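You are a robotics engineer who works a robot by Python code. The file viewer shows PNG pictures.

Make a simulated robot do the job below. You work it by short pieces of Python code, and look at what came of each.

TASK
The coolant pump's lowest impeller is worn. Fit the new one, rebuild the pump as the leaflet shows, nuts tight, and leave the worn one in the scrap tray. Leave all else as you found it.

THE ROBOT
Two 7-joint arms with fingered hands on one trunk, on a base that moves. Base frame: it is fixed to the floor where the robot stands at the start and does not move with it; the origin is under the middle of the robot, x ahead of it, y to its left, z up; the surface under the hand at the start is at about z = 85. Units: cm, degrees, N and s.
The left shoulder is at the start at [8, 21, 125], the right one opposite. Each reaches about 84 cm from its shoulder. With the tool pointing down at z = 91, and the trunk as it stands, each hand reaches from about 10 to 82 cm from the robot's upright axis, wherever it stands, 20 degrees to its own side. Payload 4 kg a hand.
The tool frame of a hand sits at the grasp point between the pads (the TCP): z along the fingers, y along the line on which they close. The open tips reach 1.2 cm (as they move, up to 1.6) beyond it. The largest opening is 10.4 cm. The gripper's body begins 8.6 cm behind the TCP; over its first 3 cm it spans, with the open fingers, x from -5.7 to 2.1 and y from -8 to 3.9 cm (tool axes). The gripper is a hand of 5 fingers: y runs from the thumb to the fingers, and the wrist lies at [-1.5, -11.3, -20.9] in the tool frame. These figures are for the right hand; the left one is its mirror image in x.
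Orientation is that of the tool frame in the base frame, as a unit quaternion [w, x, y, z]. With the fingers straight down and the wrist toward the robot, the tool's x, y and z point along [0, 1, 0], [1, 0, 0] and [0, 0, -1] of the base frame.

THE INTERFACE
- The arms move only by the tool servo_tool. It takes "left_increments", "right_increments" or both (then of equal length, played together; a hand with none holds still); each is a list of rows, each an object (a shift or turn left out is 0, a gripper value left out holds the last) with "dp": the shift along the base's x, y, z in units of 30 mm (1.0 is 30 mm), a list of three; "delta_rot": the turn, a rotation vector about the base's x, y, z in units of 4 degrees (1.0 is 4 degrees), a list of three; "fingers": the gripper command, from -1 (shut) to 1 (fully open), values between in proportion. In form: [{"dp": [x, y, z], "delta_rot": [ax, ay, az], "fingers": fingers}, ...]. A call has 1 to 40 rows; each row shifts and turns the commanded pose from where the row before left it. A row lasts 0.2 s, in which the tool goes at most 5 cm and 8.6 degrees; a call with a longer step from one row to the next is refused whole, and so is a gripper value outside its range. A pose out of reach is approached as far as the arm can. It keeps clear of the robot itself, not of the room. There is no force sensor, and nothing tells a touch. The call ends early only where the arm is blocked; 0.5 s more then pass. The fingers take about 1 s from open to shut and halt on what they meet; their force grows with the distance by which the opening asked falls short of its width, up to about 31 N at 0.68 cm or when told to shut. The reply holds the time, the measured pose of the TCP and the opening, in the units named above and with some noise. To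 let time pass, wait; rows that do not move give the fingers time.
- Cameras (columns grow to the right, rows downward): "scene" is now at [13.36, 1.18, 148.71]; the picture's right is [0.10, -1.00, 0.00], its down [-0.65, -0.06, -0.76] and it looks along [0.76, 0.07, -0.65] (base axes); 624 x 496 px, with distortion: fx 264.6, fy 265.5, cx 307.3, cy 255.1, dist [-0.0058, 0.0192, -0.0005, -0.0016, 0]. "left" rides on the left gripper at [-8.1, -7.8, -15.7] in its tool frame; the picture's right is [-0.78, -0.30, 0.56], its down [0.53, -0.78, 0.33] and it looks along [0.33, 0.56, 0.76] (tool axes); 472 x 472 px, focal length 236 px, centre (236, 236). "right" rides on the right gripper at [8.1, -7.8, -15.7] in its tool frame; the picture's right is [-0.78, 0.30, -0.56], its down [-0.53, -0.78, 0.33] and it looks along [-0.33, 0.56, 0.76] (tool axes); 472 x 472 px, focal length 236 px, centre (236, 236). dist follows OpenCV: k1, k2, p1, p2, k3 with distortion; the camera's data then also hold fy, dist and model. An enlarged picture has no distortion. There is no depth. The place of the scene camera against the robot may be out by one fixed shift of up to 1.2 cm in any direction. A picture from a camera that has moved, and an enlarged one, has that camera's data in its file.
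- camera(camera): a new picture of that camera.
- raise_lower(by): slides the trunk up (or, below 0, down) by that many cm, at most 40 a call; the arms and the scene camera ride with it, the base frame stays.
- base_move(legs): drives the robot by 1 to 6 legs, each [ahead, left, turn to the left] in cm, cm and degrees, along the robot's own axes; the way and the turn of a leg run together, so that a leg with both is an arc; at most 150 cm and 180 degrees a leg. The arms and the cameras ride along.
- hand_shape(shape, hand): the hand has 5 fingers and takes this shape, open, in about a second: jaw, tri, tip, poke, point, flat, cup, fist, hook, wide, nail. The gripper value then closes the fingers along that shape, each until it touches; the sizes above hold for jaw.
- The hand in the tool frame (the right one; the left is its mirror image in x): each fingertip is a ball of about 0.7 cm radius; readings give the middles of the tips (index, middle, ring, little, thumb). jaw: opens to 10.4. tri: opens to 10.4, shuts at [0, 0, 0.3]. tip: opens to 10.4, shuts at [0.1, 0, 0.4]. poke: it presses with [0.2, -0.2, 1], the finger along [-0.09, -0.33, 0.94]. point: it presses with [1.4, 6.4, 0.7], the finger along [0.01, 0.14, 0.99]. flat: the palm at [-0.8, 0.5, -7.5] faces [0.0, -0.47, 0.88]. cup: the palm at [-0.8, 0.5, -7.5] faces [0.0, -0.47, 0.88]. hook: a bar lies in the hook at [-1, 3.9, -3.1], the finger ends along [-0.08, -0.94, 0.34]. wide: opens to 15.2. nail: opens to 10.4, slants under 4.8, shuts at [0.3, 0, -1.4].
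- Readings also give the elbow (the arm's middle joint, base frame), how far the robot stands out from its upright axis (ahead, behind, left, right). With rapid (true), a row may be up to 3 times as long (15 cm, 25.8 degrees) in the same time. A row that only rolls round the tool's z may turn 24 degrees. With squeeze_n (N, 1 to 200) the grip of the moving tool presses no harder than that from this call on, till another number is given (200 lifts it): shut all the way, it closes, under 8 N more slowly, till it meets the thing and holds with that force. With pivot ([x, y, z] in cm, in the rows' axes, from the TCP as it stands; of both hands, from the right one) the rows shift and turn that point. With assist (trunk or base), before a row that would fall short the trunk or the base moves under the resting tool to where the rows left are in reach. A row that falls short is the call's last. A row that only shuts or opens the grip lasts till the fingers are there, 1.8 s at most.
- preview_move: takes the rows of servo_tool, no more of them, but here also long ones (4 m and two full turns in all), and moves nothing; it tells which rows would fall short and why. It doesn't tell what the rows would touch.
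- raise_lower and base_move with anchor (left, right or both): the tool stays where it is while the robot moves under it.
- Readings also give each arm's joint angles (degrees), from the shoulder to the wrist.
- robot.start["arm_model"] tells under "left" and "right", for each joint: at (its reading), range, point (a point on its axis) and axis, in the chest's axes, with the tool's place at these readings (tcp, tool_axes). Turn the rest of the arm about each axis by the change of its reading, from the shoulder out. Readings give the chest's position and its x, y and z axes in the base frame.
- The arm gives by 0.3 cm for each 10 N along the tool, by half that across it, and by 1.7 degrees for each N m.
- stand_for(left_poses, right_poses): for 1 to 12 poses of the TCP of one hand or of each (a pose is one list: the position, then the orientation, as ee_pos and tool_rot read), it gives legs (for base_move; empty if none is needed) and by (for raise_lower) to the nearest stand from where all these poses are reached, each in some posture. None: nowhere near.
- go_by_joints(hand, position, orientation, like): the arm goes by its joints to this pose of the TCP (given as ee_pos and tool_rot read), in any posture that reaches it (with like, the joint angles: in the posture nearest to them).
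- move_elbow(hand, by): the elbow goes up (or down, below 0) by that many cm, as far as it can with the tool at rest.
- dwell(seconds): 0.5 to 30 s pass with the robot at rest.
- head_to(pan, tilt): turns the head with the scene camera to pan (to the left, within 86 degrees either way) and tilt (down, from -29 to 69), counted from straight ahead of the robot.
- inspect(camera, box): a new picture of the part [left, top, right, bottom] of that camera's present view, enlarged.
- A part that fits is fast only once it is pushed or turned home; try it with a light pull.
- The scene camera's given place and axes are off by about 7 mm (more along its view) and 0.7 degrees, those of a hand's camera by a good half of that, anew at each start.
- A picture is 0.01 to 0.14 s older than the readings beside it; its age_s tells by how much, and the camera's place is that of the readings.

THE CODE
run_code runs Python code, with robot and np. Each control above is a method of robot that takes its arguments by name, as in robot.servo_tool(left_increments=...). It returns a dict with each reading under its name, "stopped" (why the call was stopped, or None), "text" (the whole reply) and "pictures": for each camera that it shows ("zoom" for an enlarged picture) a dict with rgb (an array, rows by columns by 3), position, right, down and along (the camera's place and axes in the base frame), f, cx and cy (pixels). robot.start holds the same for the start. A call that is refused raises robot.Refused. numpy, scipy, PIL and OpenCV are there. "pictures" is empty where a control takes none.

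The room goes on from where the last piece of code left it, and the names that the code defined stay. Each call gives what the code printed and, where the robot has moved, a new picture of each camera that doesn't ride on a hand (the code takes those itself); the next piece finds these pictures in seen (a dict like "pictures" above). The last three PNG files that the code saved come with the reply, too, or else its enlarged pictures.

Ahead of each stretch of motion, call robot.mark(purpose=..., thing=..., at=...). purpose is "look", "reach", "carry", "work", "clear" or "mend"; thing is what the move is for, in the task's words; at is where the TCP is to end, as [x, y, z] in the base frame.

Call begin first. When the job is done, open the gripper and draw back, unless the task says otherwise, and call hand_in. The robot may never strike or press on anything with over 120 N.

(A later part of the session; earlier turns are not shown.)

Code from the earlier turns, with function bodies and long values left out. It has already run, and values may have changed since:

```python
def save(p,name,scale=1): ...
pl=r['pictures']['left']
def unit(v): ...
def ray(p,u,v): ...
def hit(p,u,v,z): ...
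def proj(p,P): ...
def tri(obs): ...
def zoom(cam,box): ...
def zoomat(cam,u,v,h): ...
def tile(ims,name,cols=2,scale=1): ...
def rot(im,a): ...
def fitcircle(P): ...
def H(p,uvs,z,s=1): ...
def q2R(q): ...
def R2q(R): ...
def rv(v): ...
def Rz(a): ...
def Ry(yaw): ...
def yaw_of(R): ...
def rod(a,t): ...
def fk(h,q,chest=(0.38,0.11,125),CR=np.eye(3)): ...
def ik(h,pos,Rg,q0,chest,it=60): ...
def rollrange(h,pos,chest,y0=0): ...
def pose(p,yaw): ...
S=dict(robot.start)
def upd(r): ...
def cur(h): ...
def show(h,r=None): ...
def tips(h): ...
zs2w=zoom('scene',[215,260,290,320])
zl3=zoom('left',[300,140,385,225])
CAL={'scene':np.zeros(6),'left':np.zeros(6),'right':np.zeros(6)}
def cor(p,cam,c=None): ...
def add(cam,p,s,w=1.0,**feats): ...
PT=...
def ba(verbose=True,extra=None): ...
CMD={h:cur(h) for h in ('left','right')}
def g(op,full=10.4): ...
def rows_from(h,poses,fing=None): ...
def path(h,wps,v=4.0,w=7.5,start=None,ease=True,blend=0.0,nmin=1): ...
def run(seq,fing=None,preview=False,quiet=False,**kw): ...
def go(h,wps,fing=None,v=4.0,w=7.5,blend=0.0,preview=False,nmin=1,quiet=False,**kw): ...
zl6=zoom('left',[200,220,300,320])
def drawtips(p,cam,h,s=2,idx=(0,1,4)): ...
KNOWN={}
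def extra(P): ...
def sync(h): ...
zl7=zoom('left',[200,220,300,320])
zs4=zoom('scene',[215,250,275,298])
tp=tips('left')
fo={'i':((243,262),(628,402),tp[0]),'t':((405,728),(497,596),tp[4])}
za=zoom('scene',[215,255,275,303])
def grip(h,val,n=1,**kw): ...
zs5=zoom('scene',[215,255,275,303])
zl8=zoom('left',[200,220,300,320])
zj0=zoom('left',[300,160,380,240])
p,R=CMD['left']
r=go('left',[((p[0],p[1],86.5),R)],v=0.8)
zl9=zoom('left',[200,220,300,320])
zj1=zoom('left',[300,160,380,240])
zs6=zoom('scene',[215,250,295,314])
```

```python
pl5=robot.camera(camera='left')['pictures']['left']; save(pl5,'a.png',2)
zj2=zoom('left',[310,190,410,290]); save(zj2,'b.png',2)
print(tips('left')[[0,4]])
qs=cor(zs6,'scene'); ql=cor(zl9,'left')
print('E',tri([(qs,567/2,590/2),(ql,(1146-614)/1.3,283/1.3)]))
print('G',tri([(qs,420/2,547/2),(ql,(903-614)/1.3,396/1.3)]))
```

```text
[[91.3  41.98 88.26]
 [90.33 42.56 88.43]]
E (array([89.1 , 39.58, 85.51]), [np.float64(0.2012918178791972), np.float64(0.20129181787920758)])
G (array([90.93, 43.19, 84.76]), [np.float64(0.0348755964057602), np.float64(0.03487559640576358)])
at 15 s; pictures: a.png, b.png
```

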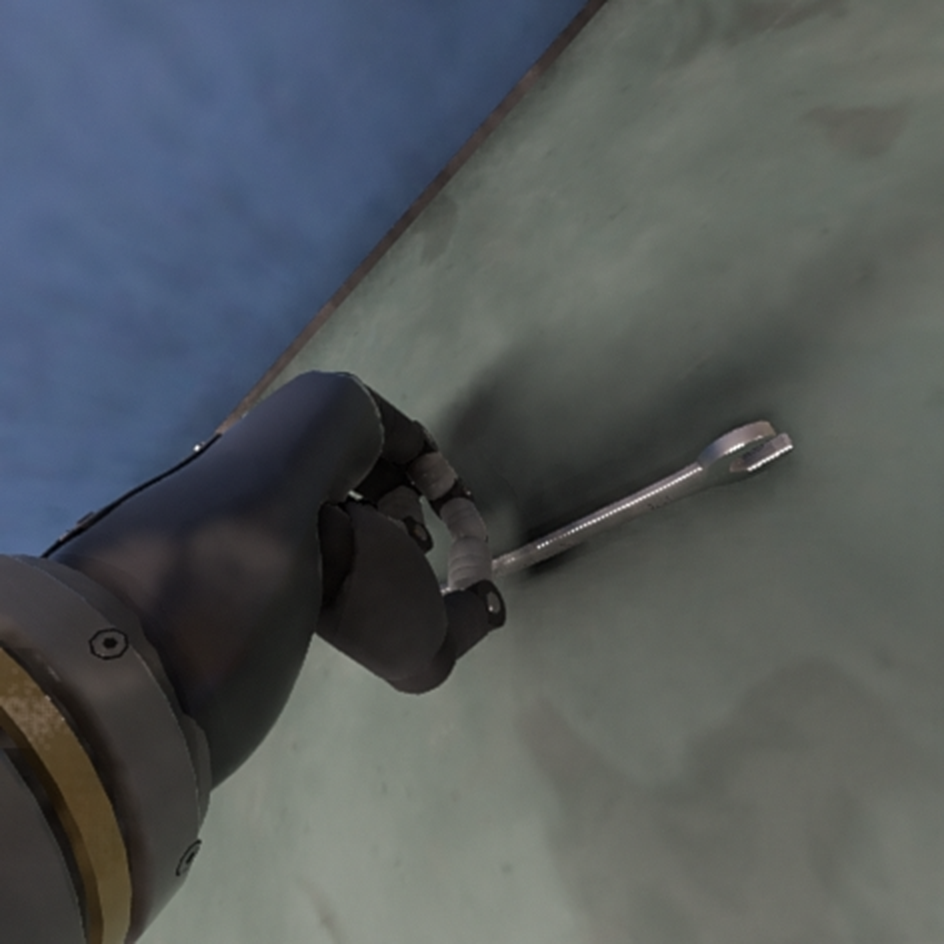

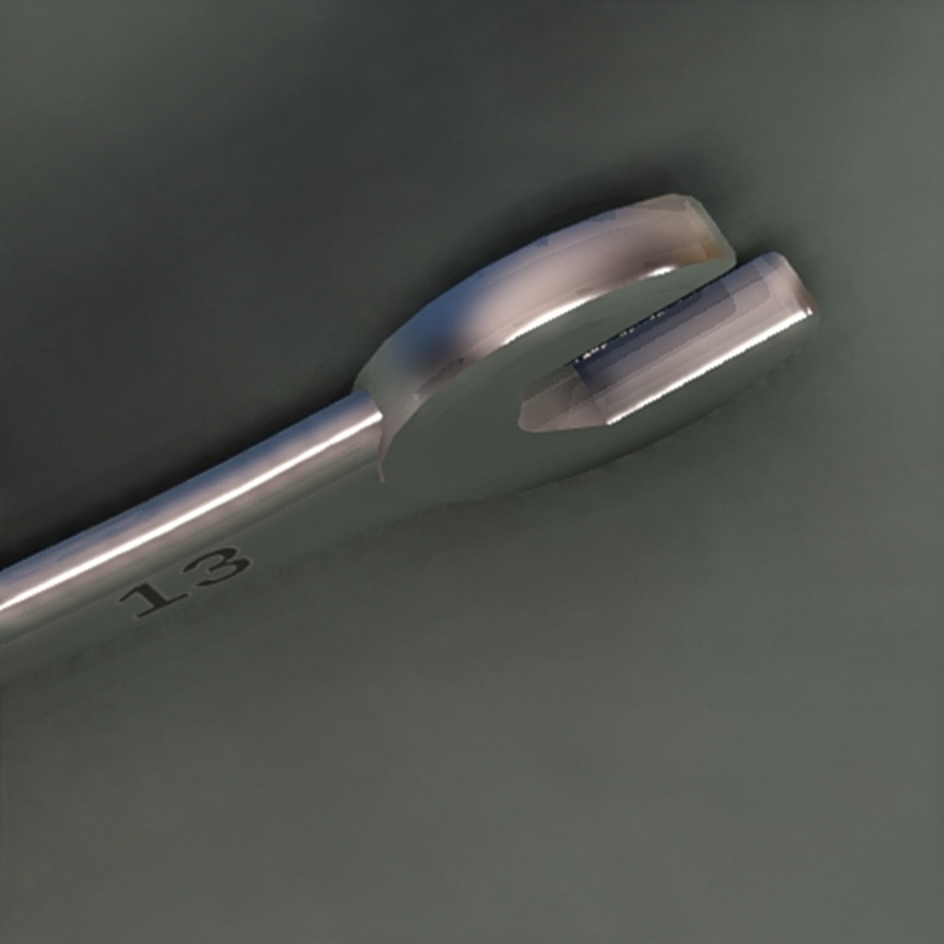

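```python
qs=cor(zs6,'scene'); ql=cor(zj2,'left')
print('n13',tri([(qs,708/2,635/2),(ql,186/2,582/2)]))
print('n13 s',hit(qs,708/2,635/2,86.3),hit(ql,186/2,582/2,86.3))
print('ring face centre',hit(qs,203/2,489/2,85.97))
print('G',hit(qs,420/2,547/2,86.1),hit(cor(zl9,'left'),(903-614)/1.3,396/1.3,86.1))
# ring size and height from the earlier flat views
q=cor(zs2w,'scene'); rp=H(q,[(194,332),(225,293),(262,286),(303,313),(275,352),(232,359)],PT['ring'][2],2); print('ring',fitcircle(rp))
q=cor(zl3,'left'); rp=H(q,[(51,682),(70,642),(110,628),(143,660),(125,700),(85,713)],PT['ring'][2],2); print('ring',fitcircle(rp))
```

```text
n13 (array([87.22, 36.51, 86.21]), [np.float64(0.08748319505050912), np.float64(0.08748319505052422)])
n13 s [87.09 36.56 86.3 ] [87.24 36.43 86.3 ]
ring face centre [91.45 47.65 85.97]
G [89.68 42.81 86.1 ] [90.19 42.71 86.1 ]
ring (array([92.31, 47.31]), np.float64(1.0329156541998157), np.float64(0.03211547374471602))
ring (array([92.26, 47.36]), np.float64(1.0519755603002514), np.float64(0.020223129150290564))
at 15 s; pictures: none, as the robot has not moved
```

```python
d=np.array([np.cos(np.radians(-21.7)),np.sin(np.radians(-21.7)),0]); nf=np.array([91.45,47.65,0])
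Rg=Ry(-21.7)
p1=nf+1.0*d+[0,0,90.0]; p2=nf+1.0*d+[0,0,87.15]; p3=nf+2.8*d+[0,0,87.15]
sync('left')
go('left',[(p1,Rg),(p2,Rg),(p3,Rg)],preview=True)
```

```text
4 rows: every row is in reach
left fingertips at the last pose, as now bent (base frame): [[94.1, 46.2, 88.5], [94.1, 47.5, 92.5], [94.5, 49.2, 93.2], [94.7, 50.3, 93.9], [93.2, 46.8, 88.6]]
at 15 s; pictures: scene
```

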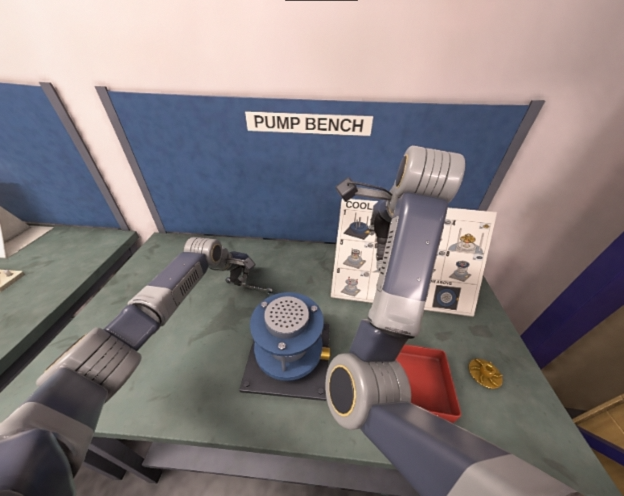

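```python
robot.mark(purpose='mend',thing='wrench',at=list(p3))
p,R=CMD['left']
r=go('left',[(p+[0,0,1.5],R),(nf+1.0*d+[0,0,89.3],Rg)],v=2.5,blend=0.4)
r=upd(robot.hand_shape(shape='tri',hand='left'))
r=go('left',[(p2,Rg)],fing=g(3.2),v=0.6,nmin=5); print(tips('left')[[0,1,4]])
za=zoom('scene',[205,255,285,319])
r=go('left',[(p3,Rg)],v=0.6); print(tips('left')[[0,1,4]])
zs7=zoom('scene',[205,255,285,319]); pl6=robot.camera(camera='left')['pictures']['left']
tile([za,zs7],'a.png',1,1.5); save(pl6,'b.png',2)
```

```text
left t 15.8 pos [92.38 47.2  89.04] yaw -22.2 tilt 0.1 open 0.0 q [29.9, 63.8, -53.0, 34.0, 60.6, -51.7, -25.1] elbow [52.01, 55.76, 111.0] 
   meas-cmd [ 0.   -0.08 -0.26] [ 0.09  0.06 -0.47]
left t 18.4 pos [92.44 47.47 86.94] yaw -22.0 tilt 0.3 open 3.35 q [28.4, 62.8, -52.1, 30.2, 61.3, -49.0, -28.0] elbow [52.37, 55.19, 110.5] 
   meas-cmd [ 0.06  0.19 -0.21] [ 0.25  0.03 -0.32]
[[94.08 45.99 86.56]
 [94.72 47.59 86.61]
 [90.51 48.24 86.75]]
left t 20.3 pos [94.1  46.8  86.98] yaw -22.0 tilt 0.2 open 3.12 q [23.6, 66.0, -49.9, 21.4, 63.7, -47.1, -32.0] elbow [53.77, 52.94, 111.63] 
   meas-cmd [ 0.05  0.19 -0.17] [ 0.16 -0.03 -0.32]
[[95.88 45.11 86.62]
 [96.57 46.77 86.53]
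 [91.87 47.75 86.68]]
at 20 s; pictures: scene, a.png, b.png
```

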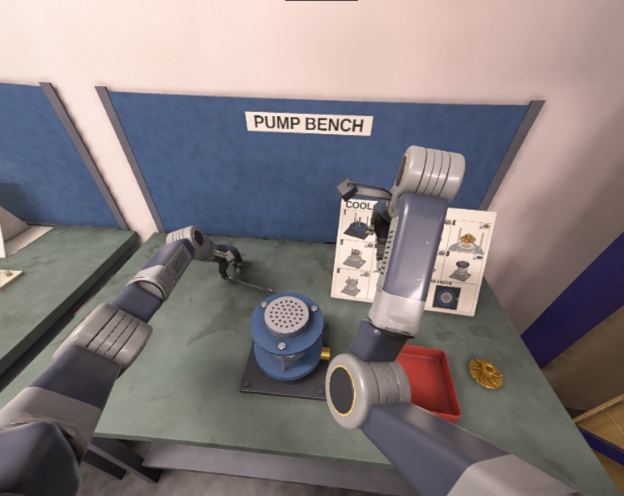

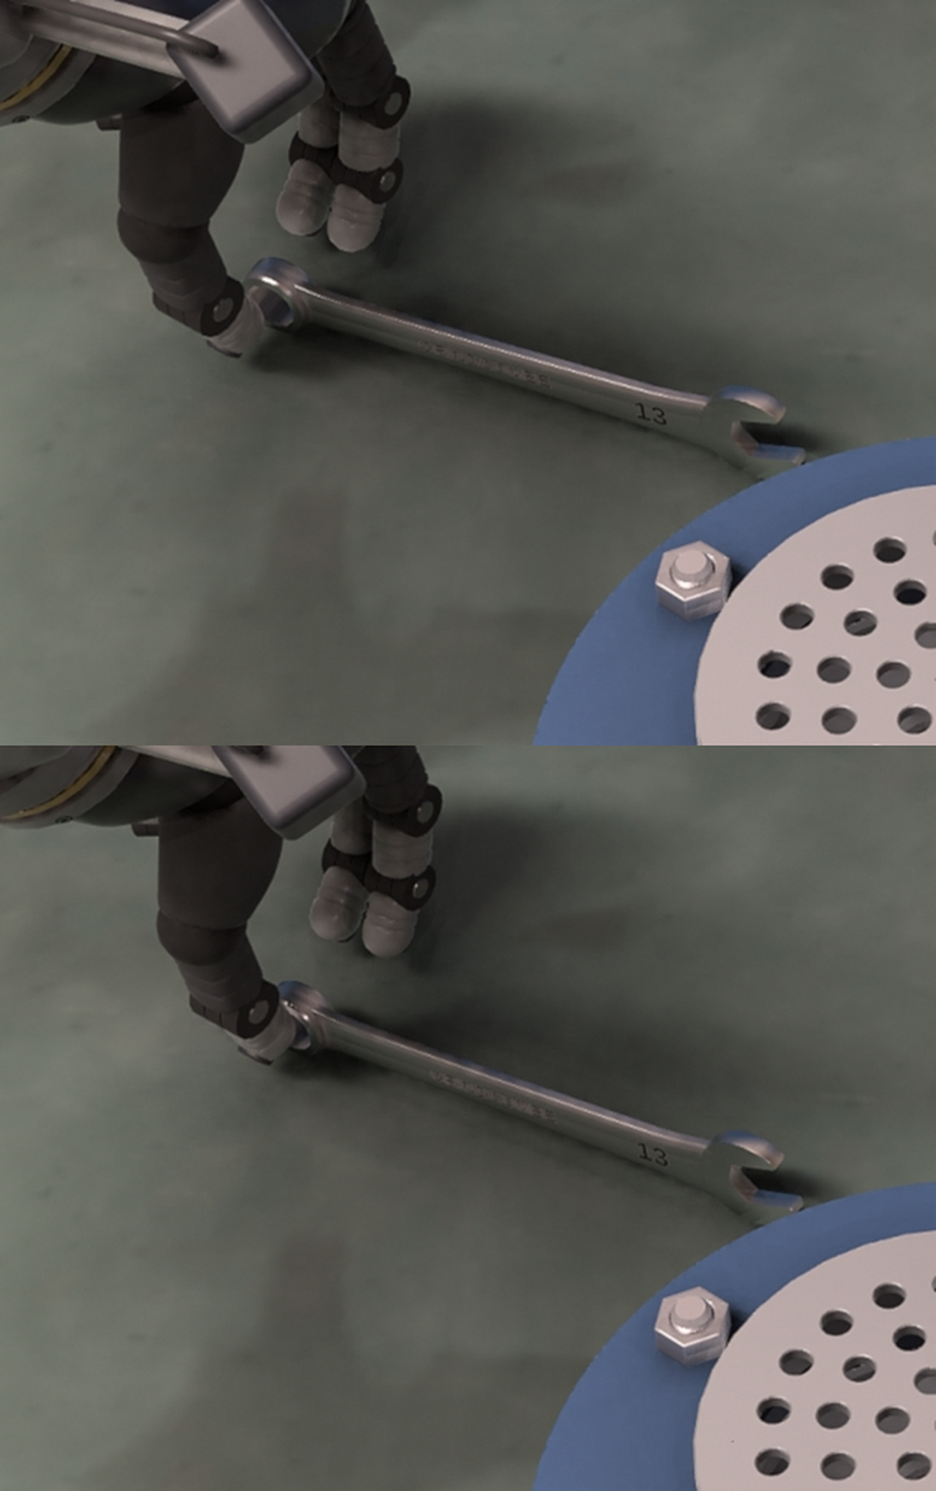

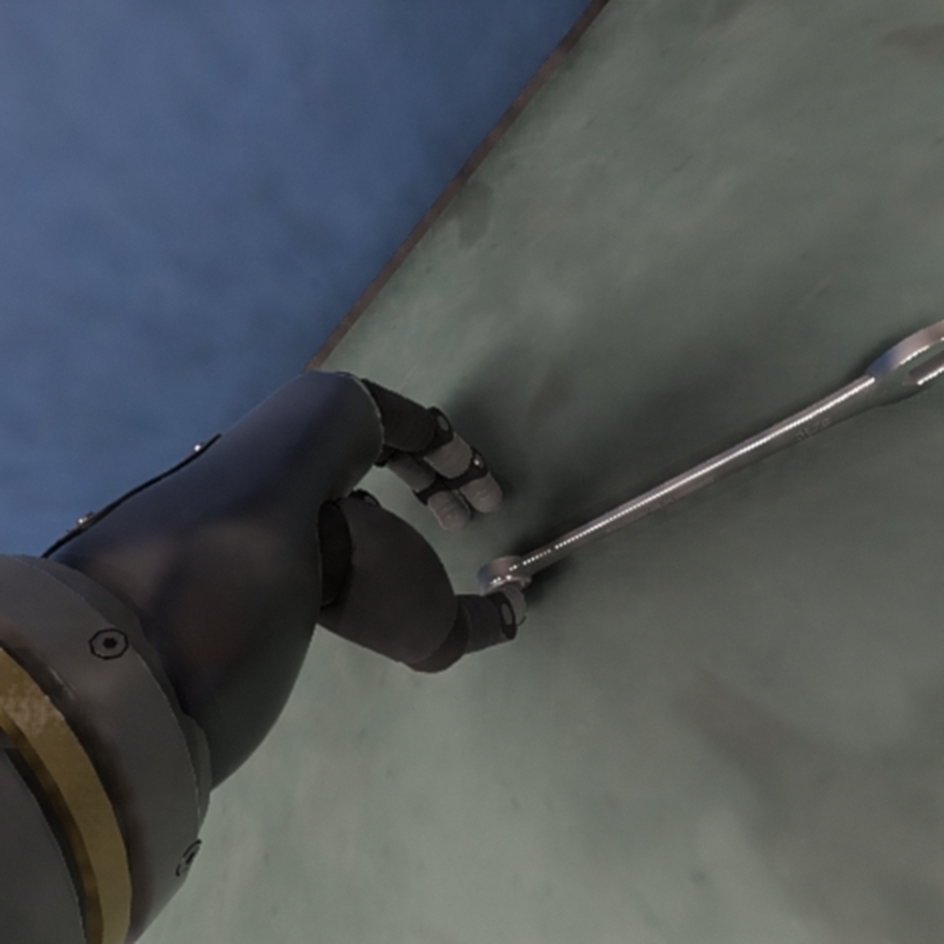

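```python
p,R=CMD['left']
robot.mark(purpose='mend',thing='wrench',at=list(p+1.2*d+[0,0,1.0]))
r=go('left',[(p+1.2*d+[0,0,1.0],R)],v=0.6); print(tips('left')[[0,1,4]])
zs7=zoom('scene',[205,255,285,319]); pl6=robot.camera(camera='left')['pictures']['left']
save(zs7,'a.png',2); save(pl6,'b.png',2)
```

```text
left t 21.6 pos [95.2  46.18 88.02] yaw -22.0 tilt 0.3 open 3.12 q [20.2, 69.3, -48.2, 14.9, 65.3, -46.8, -34.7] elbow [54.91, 51.44, 113.22] 
   meas-cmd [ 0.03  0.01 -0.13] [ 0.25  0.03 -0.32]
[[96.98 44.49 87.65]
 [97.67 46.15 87.57]
 [92.97 47.13 87.73]]
at 22 s; pictures: scene, a.png, b.png
```

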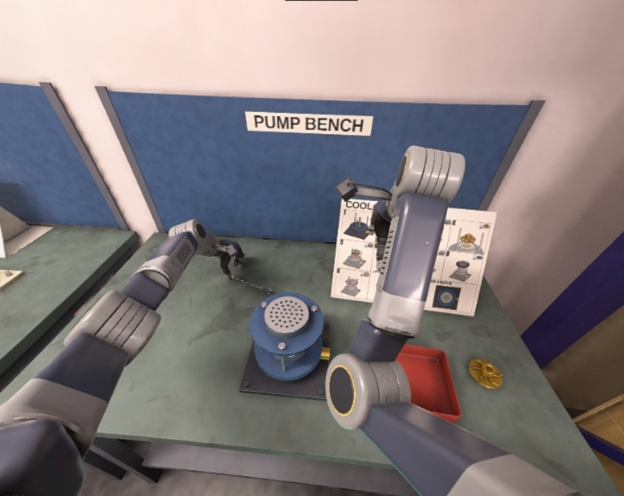

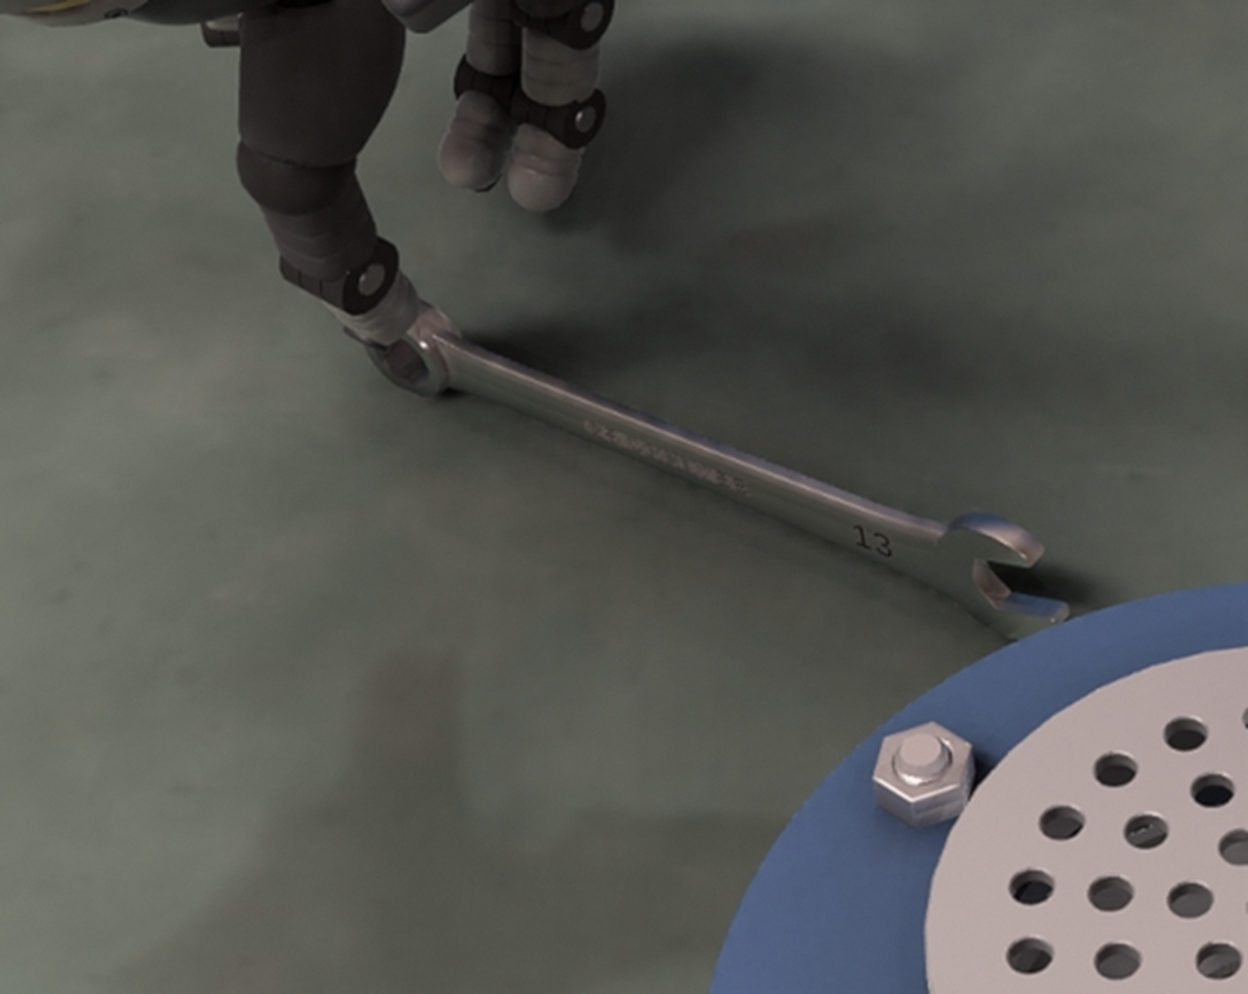

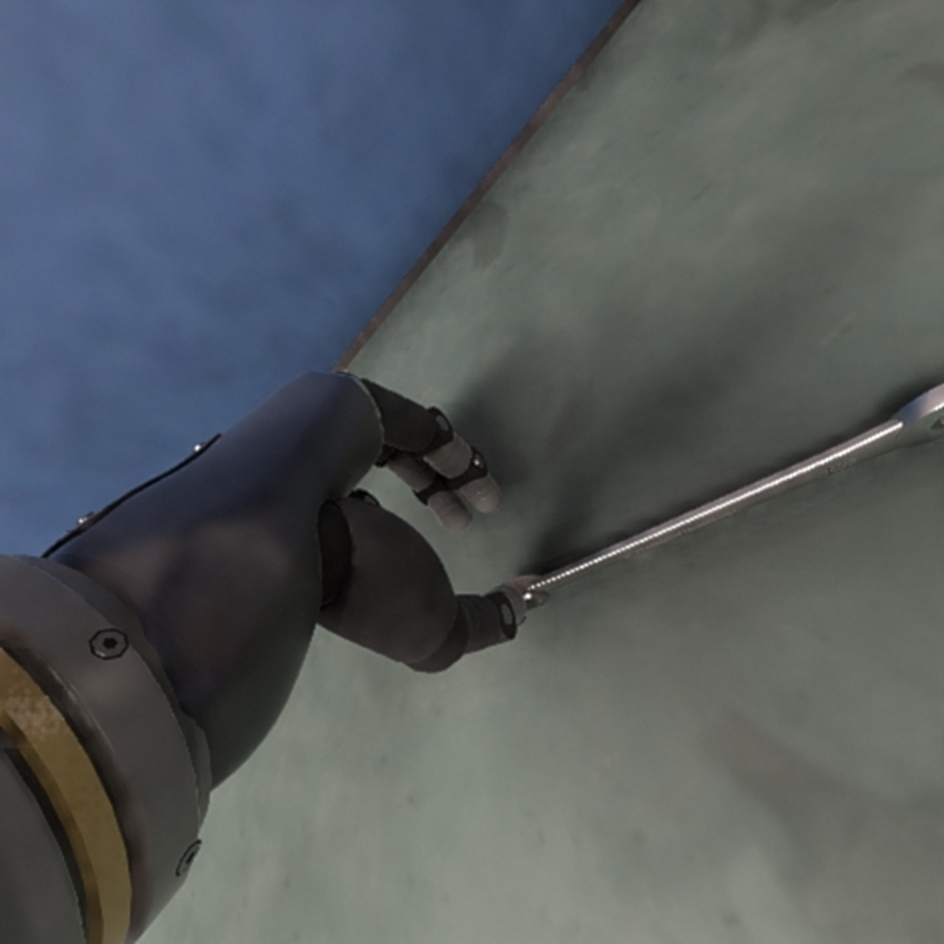

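```python
qs=cor(zs7,'scene')
a=hit(qs,873/2,542/2,86.3); b=hit(qs,590/2,427/2,86.1); print(a,b)
ax=unit((b-a)*[1,1,0]); d=np.array([ax[1],-ax[0],0]); print(np.degrees(np.arctan2(ax[1],ax[0])))
mid=a+4.6*ax; mid[2]=0
p,R=CMD['left']; th=np.array(S['left_fingertips'][4]); off=R@th; print(mid,off)
t0=mid-1.15*d+[0,0,86.55]; t1=mid-0.65*d+[0,0,86.55]; t2=mid+0.8*d+[0,0,87.05]
robot.mark(purpose='mend',thing='wrench',at=list(t2-off))
r=go('left',[(p-1.0*d+[0,0,0.7],R),(t0-off+[0,0,2.0],R),(t0-off+[0,0,0.1],R)],v=2.5,blend=0.3); print(tips('left')[[0,1,4]])
dz=86.55-tips('left')[4][2]-(-0.1)
r=go('left',[(t1-off+[0,0,dz],R),(t2-off+[0,0,dz],R)],v=1.0); print(tips('left')[[0,1,4]])
zs7=zoom('scene',[205,255,285,319]); pl6=robot.camera(camera='left')['pictures']['left']
save(zs7,'a.png',2); save(pl6,'b.png',2)
```

```text
[87.52 36.43 86.3 ] [90.9  42.72 86.1 ]
61.776449324028526
[89.7  40.48  0.  ] [-2.23  0.93 -0.3 ]
left t 23.8 pos [90.84 40.17 86.81] yaw -22.0 tilt 0.3 open 3.12 q [26.9, 59.8, -58.7, 41.6, 54.2, -48.9, -11.1] elbow [51.81, 54.05, 108.94] 
   meas-cmd [-0.08  0.08 -0.14] [ 0.25  0.03 -0.32]
[[92.62 38.48 86.44]
 [93.31 40.14 86.36]
 [88.61 41.12 86.52]]
left t 24.9 pos [92.62 39.28 87.46] yaw -22.0 tilt 0.3 open 3.11 q [22.4, 62.8, -56.9, 34.4, 56.3, -47.8, -13.5] elbow [53.67, 52.47, 110.18] 
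   meas-cmd [-0.01  0.11 -0.02] [ 0.25  0.03 -0.32]
[[94.4  37.59 87.09]
 [95.09 39.25 87.01]
 [90.39 40.23 87.17]]
at 25 s; pictures: scene, a.png, b.png
```

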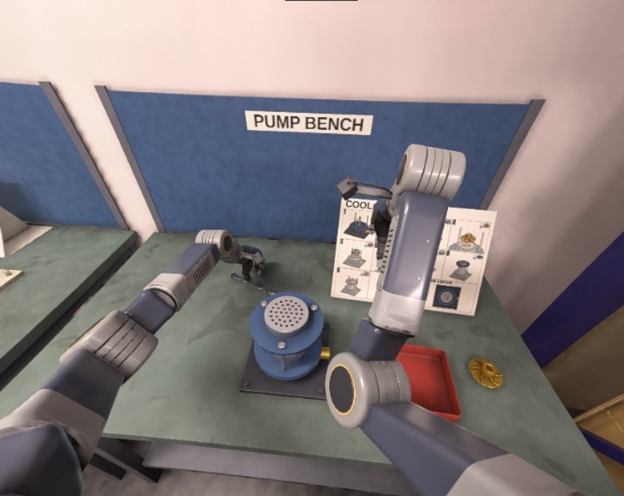

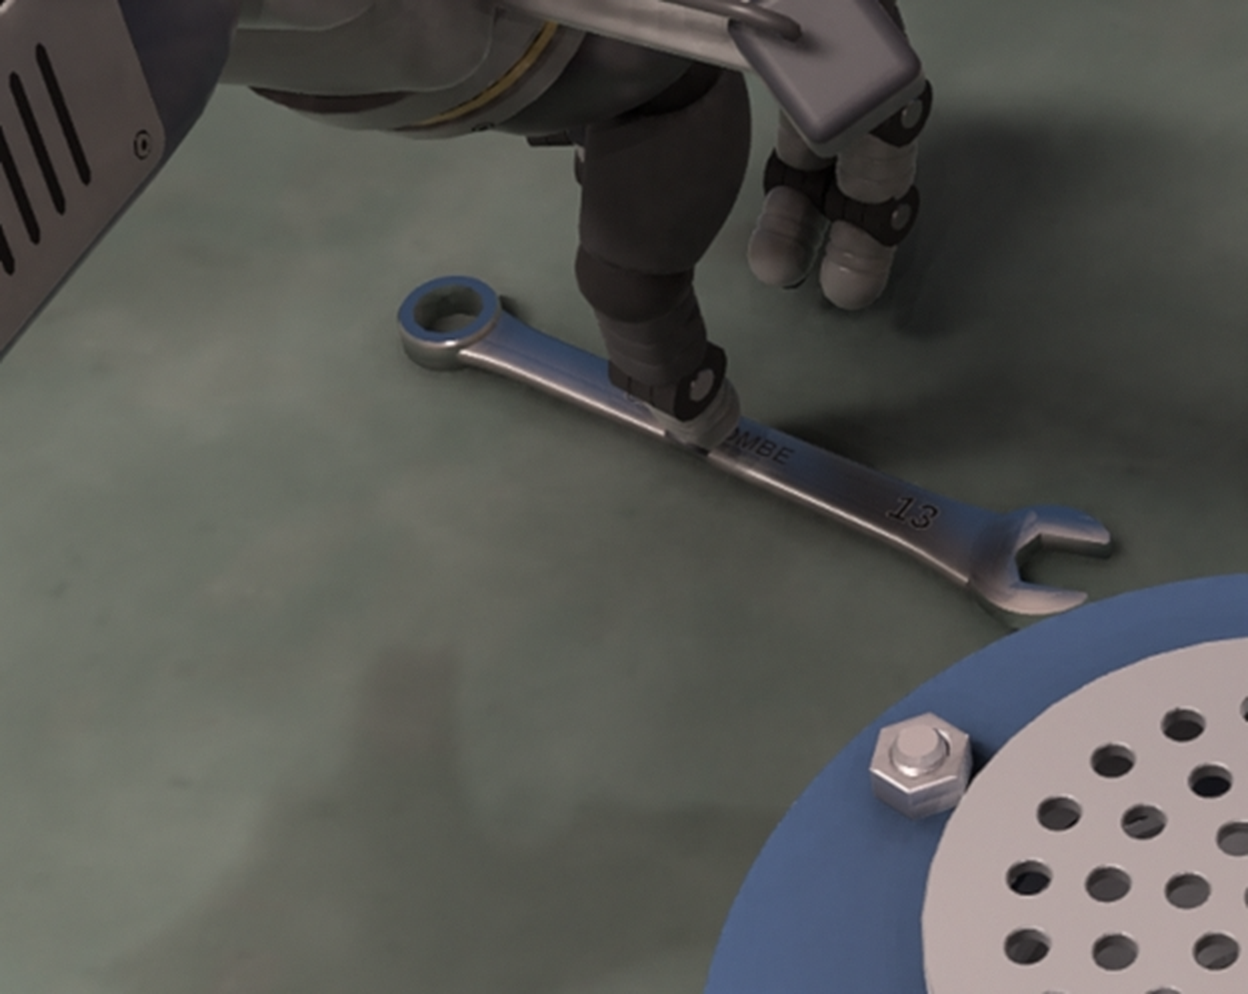

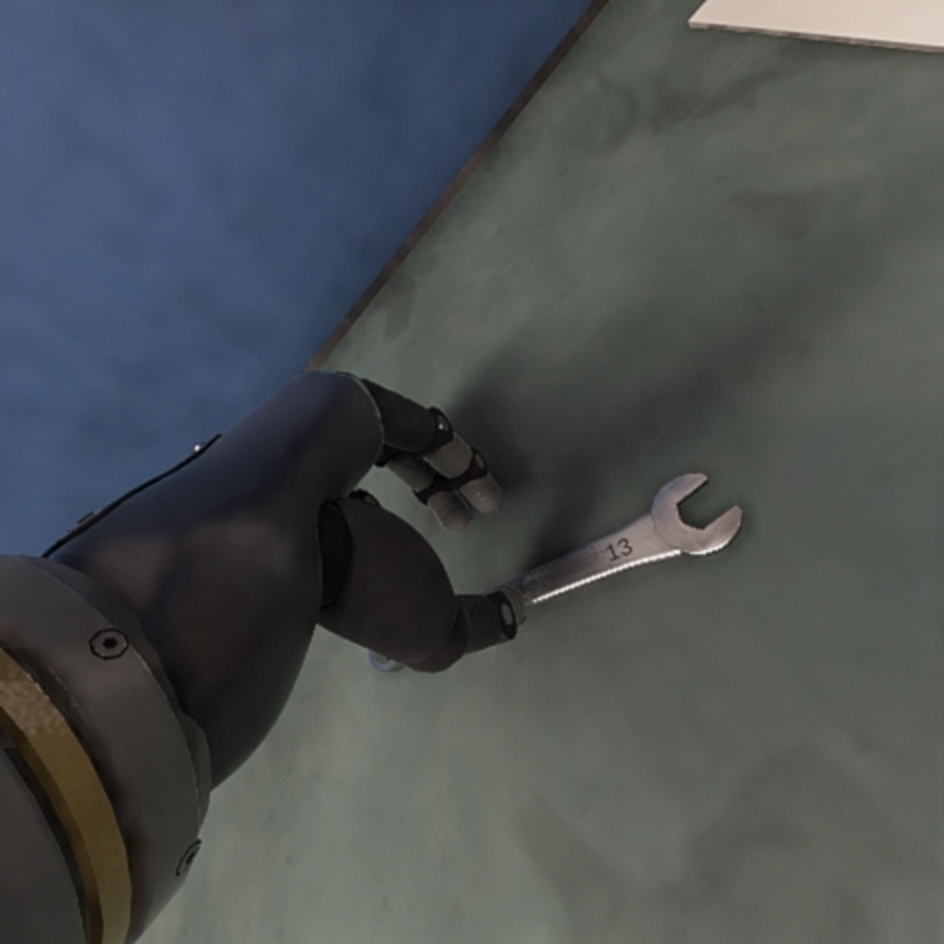

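```python
qs=cor(zs7,'scene')
ring=hit(qs,450/2,309/2,PT['ring'][2]); n13=hit(qs,912/2,512/2,PT['n13'][2]); print(ring,n13,np.linalg.norm((ring-n13)[:2]), np.linalg.norm((PT['ring']-PT['n13'])[:2]))
print('left cam n13',hit(cor(pl6,'left'),619/2,549/2,PT['n13'][2]))
th=np.degrees(np.arctan2(*(ring-n13)[[1,0]])); print(th)
def Rtilt(yaw,ax=0,ay=0): return Ry(yaw)@rv(np.radians([ax,ay,0]))
chest=np.array(S['chest position']); CRh=np.array(S['chest axes']); 
for phi in (0,4,8):
    Rg=Rtilt(th-90-phi,-3); print(phi,Rg[:,2],Rg[:,1])
    w=np.array([ring[0],ring[1],86.1])+Rg@[1.5,-11.3,-20.9]; sh=chest+CRh.T@[7.67,20.82,0] if False else chest+Rz(-6)@[7.67,20.82,0]
    print(w,sh,[round(np.linalg.norm(w-sh+[0,0,k]),1) for k in (0,5,8,12)])
p,R=cur('left'); print('last far pose',np.linalg.norm(np.array([95.2,46.18,88.02])+R@[1.5,-11.3,-20.9]-sh))
```

```text
[94.45 46.31 85.83] [88.98 35.86 85.41] 11.799457161824108 11.873003056673129
left cam n13 [88.95 35.75 85.41]
62.36292002421942
0 [ 0.05 -0.02 -1.  ] [ 0.88 -0.46  0.05]
[ 84.18  53.38 106.38] [ 28.87  43.25 125.04] [np.float64(59.2), np.float64(57.9), np.float64(57.2), np.float64(56.6)]
4 [ 0.04 -0.03 -1.  ] [ 0.85 -0.52  0.05]
[ 84.7   54.08 106.38] [ 28.87  43.25 125.04] [np.float64(59.8), np.float64(58.5), np.float64(57.9), np.float64(57.3)]
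8 [ 0.04 -0.03 -1.  ] [ 0.81 -0.58  0.05]
[ 85.26  54.74 106.38] [ 28.87  43.25 125.04] [np.float64(60.5), np.float64(59.1), np.float64(58.5), np.float64(57.9)]
last far pose 59.28000737401017
at 25 s; pictures: none, as the robot has not moved
```

```python
robot.mark(purpose='reach',thing='wrench',at=[94.45,46.3,86.1])
r=upd(robot.raise_lower(by=-8,anchor='left')); show('left',r); show('right'); sync('left'); sync('right')
Rw=Rtilt(th-90-6,-3)
p,R=CMD['left']
tgt=np.array([ring[0],ring[1]-0.04,87.7])+Rw[:,1]*[1,1,0]*0.2
go('left',[(p+[0,0,0.9],R),(tgt+[0,0,0.5],Rw),(tgt,Rw)],preview=True)
r=go('left',[(p+[0,0,0.9],R),(tgt+[0,0,0.5],Rw),(tgt,Rw)],v=3,blend=0.3,fing=g(3.4)); print(tips('left')[[0,1,4]])
zs8=zoom('scene',[205,240,285,304]); zl10=zoom('left',[200,220,300,320])
save({'rgb':drawtips(zs8,'scene','left')},'a.png'); save({'rgb':drawtips(zl10,'left','left')},'b.png')
```

```text
left t 26.8 pos [92.78 39.2  87.4 ] yaw -22.0 tilt 0.3 open 3.11 q [25.7, 68.9, -57.9, 43.1, 56.7, -57.4, -7.5] elbow [53.91, 54.25, 105.19] 
right t 26.8 pos [ 75.54   7.33 105.26] yaw -5.9 tilt 0.1 open 10.36 q [-32.6, 64.1, 27.3, 86.9, -32.2, -104.3, -9.0] elbow [47.25, 14.33, 102.14] 
4 rows: every row is in reach
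left fingertips at the last pose, as now bent (base frame): [[96.0, 44.2, 87.4], [97.0, 45.7, 87.4], [95.1, 48.9, 93.2], [95.6, 49.9, 93.8], [92.5, 47.6, 87.3]]
left t 28.0 pos [94.64 46.16 87.67] yaw -33.6 tilt 3.0 open 3.28 q [26.0, 73.0, -48.0, 24.6, 71.4, -58.6, -43.2] elbow [54.59, 54.5, 107.04] 
   meas-cmd [ 0.02 -0.   -0.03] [-0.22  0.19 -0.01]
[[96.16 44.   87.51]
 [97.16 45.6  87.44]
 [92.62 47.54 87.18]]
at 28 s; pictures: scene, a.png, b.png
```

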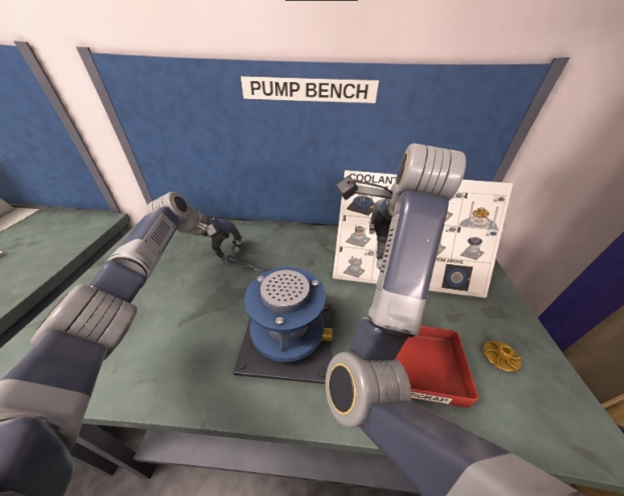

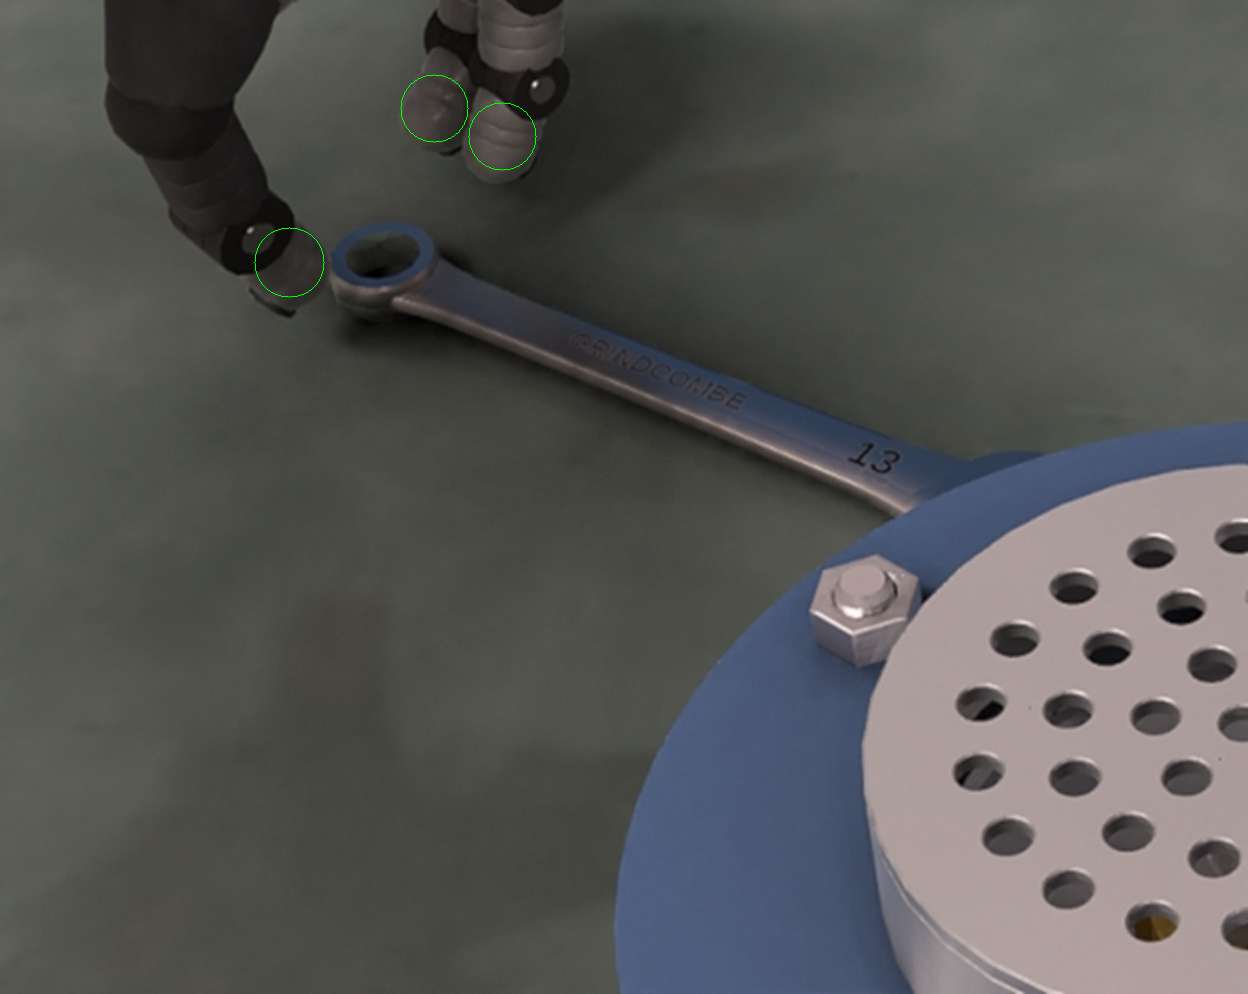

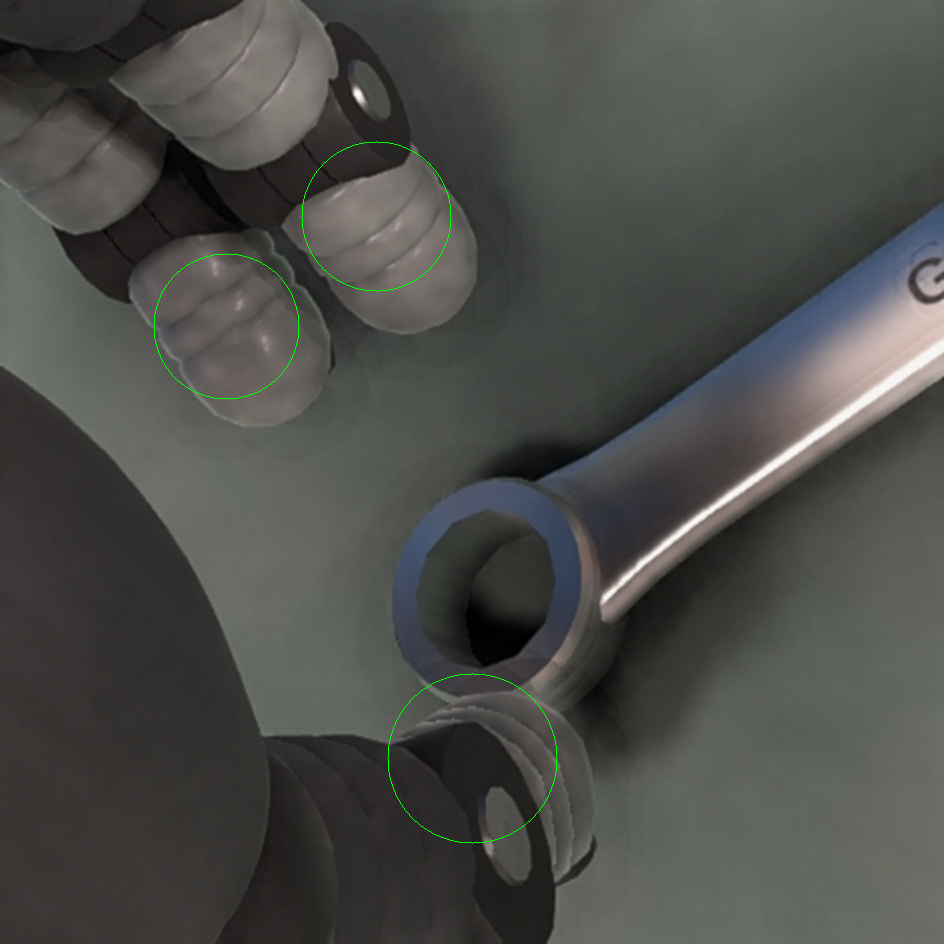

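```python
p,R=cur('left'); print(S['left_fingertips'], S['left_tool_rot'])
def camtool(pic,h):
    p,R=cur(h); Rc=np.array([pic['right'],pic['down'],pic['along']]).T
    return R.T@(pic['position']-p), R.T@Rc
a,b=camtool(zl10,'left'); print(a); print(np.round(b,4))
p0=np.array(robot.start['left_ee_pos']); R0s=q2R(robot.start['left_tool_rot'])
print(R0s.T@(pl['position']-p0)); print(np.round(R0s.T@np.array([pl['right'],pl['down'],pl['along']]).T,4))
print({k:v for k,v in zl10.items() if k!='rgb'},{k:v for k,v in zl6.items() if k!='rgb'})
print(hit(cor(zl10,'left'),486/2,588/2,85.83),hit(cor(zs8,'scene'),383/2,254/2,85.83))
print(r['text'])
```

```text
[[-0.96, 2.45, 0.29], [0.93, 2.4, 0.35], [2.49, -0.66, -5.66], [3.61, -0.88, -6.19], [0.03, -2.47, 0.36]] [0.024, 0.881, 0.472, 0.01]
[ -8.02  -7.86 -15.76]
[[-0.78  0.53  0.34]
 [-0.3  -0.78  0.55]
 [ 0.56  0.33  0.76]]
[ -8.06  -7.9  -15.68]
[[-0.78  0.54  0.34]
 [-0.3  -0.78  0.56]
 [ 0.56  0.33  0.76]]
{'position': array([ 83.03,  44.35, 103.04]), 'right': array([-0.65, -0.5 , -0.57]), 'down': array([-0.34,  0.86, -0.37]), 'along': array([ 0.68, -0.05, -0.73]), 'f': 1116.1, 'cx': 169.9, 'cy': 75.5, 'age_s': 0.05} {'position': array([ 81.82,  37.14, 108.92]), 'right': array([-0.5 , -0.66, -0.56]), 'down': array([-0.6 ,  0.73, -0.33]), 'along': array([ 0.63,  0.17, -0.76]), 'f': 1116.1, 'cx': 169.9, 'cy': 75.5, 'age_s': 0.035}
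[94.22 46.45 85.83] [94.47 46.34 85.83]
time_s: 28.0
left_ee_pos: [94.64, 46.16, 87.67]
left_tool_rot: [0.024, 0.881, 0.472, 0.01]
left_opening: 3.28
left_shape: tri
left_fingertips: [[-0.96, 2.45, 0.29], [0.93, 2.4, 0.35], [2.49, -0.66, -5.66], [3.61, -0.88, -6.19], [0.03, -2.47, 0.36]]
left_joint angles: [26.0, 73.0, -48.0, 24.6, 71.4, -58.6, -43.2]
left_elbow: [54.59, 54.5, 107.04]
right_ee_pos: [75.54, 7.33, 105.21]
right_tool_rot: [0.0, 0.743, 0.67, -0.001]
right_opening: 10.36
right_shape: jaw
right_fingertips: [[0.65, 5.8, 0.29], [-1.12, 5.87, 0.36], [-2.73, 5.91, 0.02], [-4.28, 5.71, -1.87], [0.04, -6.0, 0.21]]
right_joint angles: [-32.6, 64.0, 27.4, 86.9, -32.2, -104.2, -9.0]
right_elbow: [47.38, 14.22, 102.01]
left joints allow a turn about the tool's z of: [10.0, -100.0]
trunk travel left (down, up): [-54.5, 29.5]
robot x, y, heading: [18.48, 22.98, -6.0]
stands out: [79.3, 27.0, 43.1, 29.8]
chest position: [19.0, 23.35, 116.92]
chest axes: [[0.9947, -0.1031, -0.0035], [0.1031, 0.9947, -0.0011], [0.0036, 0.0007, 1.0]]
head pan, tilt: [5.5, 40.4]
at 28 s; pictures: none, as the robot has not moved
```

```python
add('left',zl10,2,0.3,f3i=(405,258),f3m=(256,352),f3t=(510,775),ring2=(486,588)); add('scene',zs8,2,0.5,f3i=(498,150),f3m=(437,121),f3t=(292,277),ring2=(383,254),C=(864,581))
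add('scene',zs7,2,ring2=(450,309),C=(917,743))
tp=tips('left')
for k,i in (('i',0),('m',1),('t',4)): PT['f3'+k]=tp[i].copy(); KNOWN['f3'+k]=(tp[i].copy(),0.15)
PT['ring2']=ring.copy()
ba(extra=extra,verbose=False); print(CAL,{k:PT[k] for k in ('ring2','ring','A','B','C','S','t1','f3i','f3m','f3t')})
```

```text
rms px 1.5378463110834837 worst [(('left', 4, 'ring2'), np.float64(4.7)), (('left', 3, 'f1t'), np.float64(4.3)), (('left', 3, 'f1m'), np.float64(3.8)), (('left', 2, 'G'), np.float64(3.2))] view dev [0.02 0.03 0.01 0.03 0.02 0.01]
{'scene': array([-0.1 ,  0.93, -0.23,  0.37,  0.49, -0.33]), 'left': array([-0.13,  0.3 , -0.31, -0.11,  0.27,  0.18]), 'right': array([-0., -0., -0.,  0., -0., -0.])} {'ring2': array([94.36, 46.35, 86.02]), 'ring': array([92.41, 47.38, 85.86]), 'A': array([ 59.81,  27.47, 100.97]), 'B': array([ 69.08,  20.78, 100.97]), 'C': array([ 70.24,  32.16, 100.97]), 'S': array([ 66.4 ,  26.81, 102.37]), 't1': array([103.16,  41.57,  85.03]), 'f3i': array([95.99, 44.14, 87.38]), 'f3m': array([97.05, 45.61, 87.31]), 'f3t': array([92.49, 47.49, 87.08])}
at 28 s; pictures: none, as the robot has not moved
```

```python
Rw=Rtilt(th-90-6,-2)
tgt=np.array([94.36,46.35,86.0])+Rw[:,1]*[1,1,0]*0.15
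robot.mark(purpose='reach',thing='wrench',at=list(tgt))
r=go('left',[(tgt,Rw)],v=0.8); print(tips('left')[[0,1,4]])
r=grip('left',-1,squeeze_n=20); show('left',r); print(S['left_fingertips']); print(tips('left')[[0,1,4]])
zs9=zoom('scene',[205,240,285,304]); zl11=zoom('left',[200,220,300,320]); zj3=zoom('left',[352,110,472,230])
save(zs9,'a.png',1.5); tile([zl11,zj3],'b.png',2,1.5)
```

```text
left t 29.3 pos [94.65 46.19 86.32] yaw -33.6 tilt 2.0 open 3.35 q [24.6, 72.8, -47.5, 21.3, 71.4, -57.5, -45.1] elbow [55.15, 54.09, 106.58] 
   meas-cmd [ 0.17 -0.08  0.32] [-0.13  0.09 -0.  ]
[[96.16 44.03 86.12]
 [97.17 45.63 86.05]
 [92.62 47.57 85.87]]
left t 31.2 pos [94.61 46.19 86.33] yaw -33.5 tilt 2.2 open 0.97 q [24.9, 72.6, -47.5, 21.9, 71.4, -57.4, -44.9] elbow [55.0, 53.99, 106.57] 
[[-0.93, 0.79, 0.36], [0.77, 1.13, 0.44], [2.53, -0.67, -6.07], [3.57, -0.88, -6.64], [-0.05, -1.58, 0.27]]
[[94.77 44.97 86.  ]
 [95.99 46.2  85.93]
 [93.28 47.01 86.  ]]
at 31 s; pictures: scene, a.png, b.png
```

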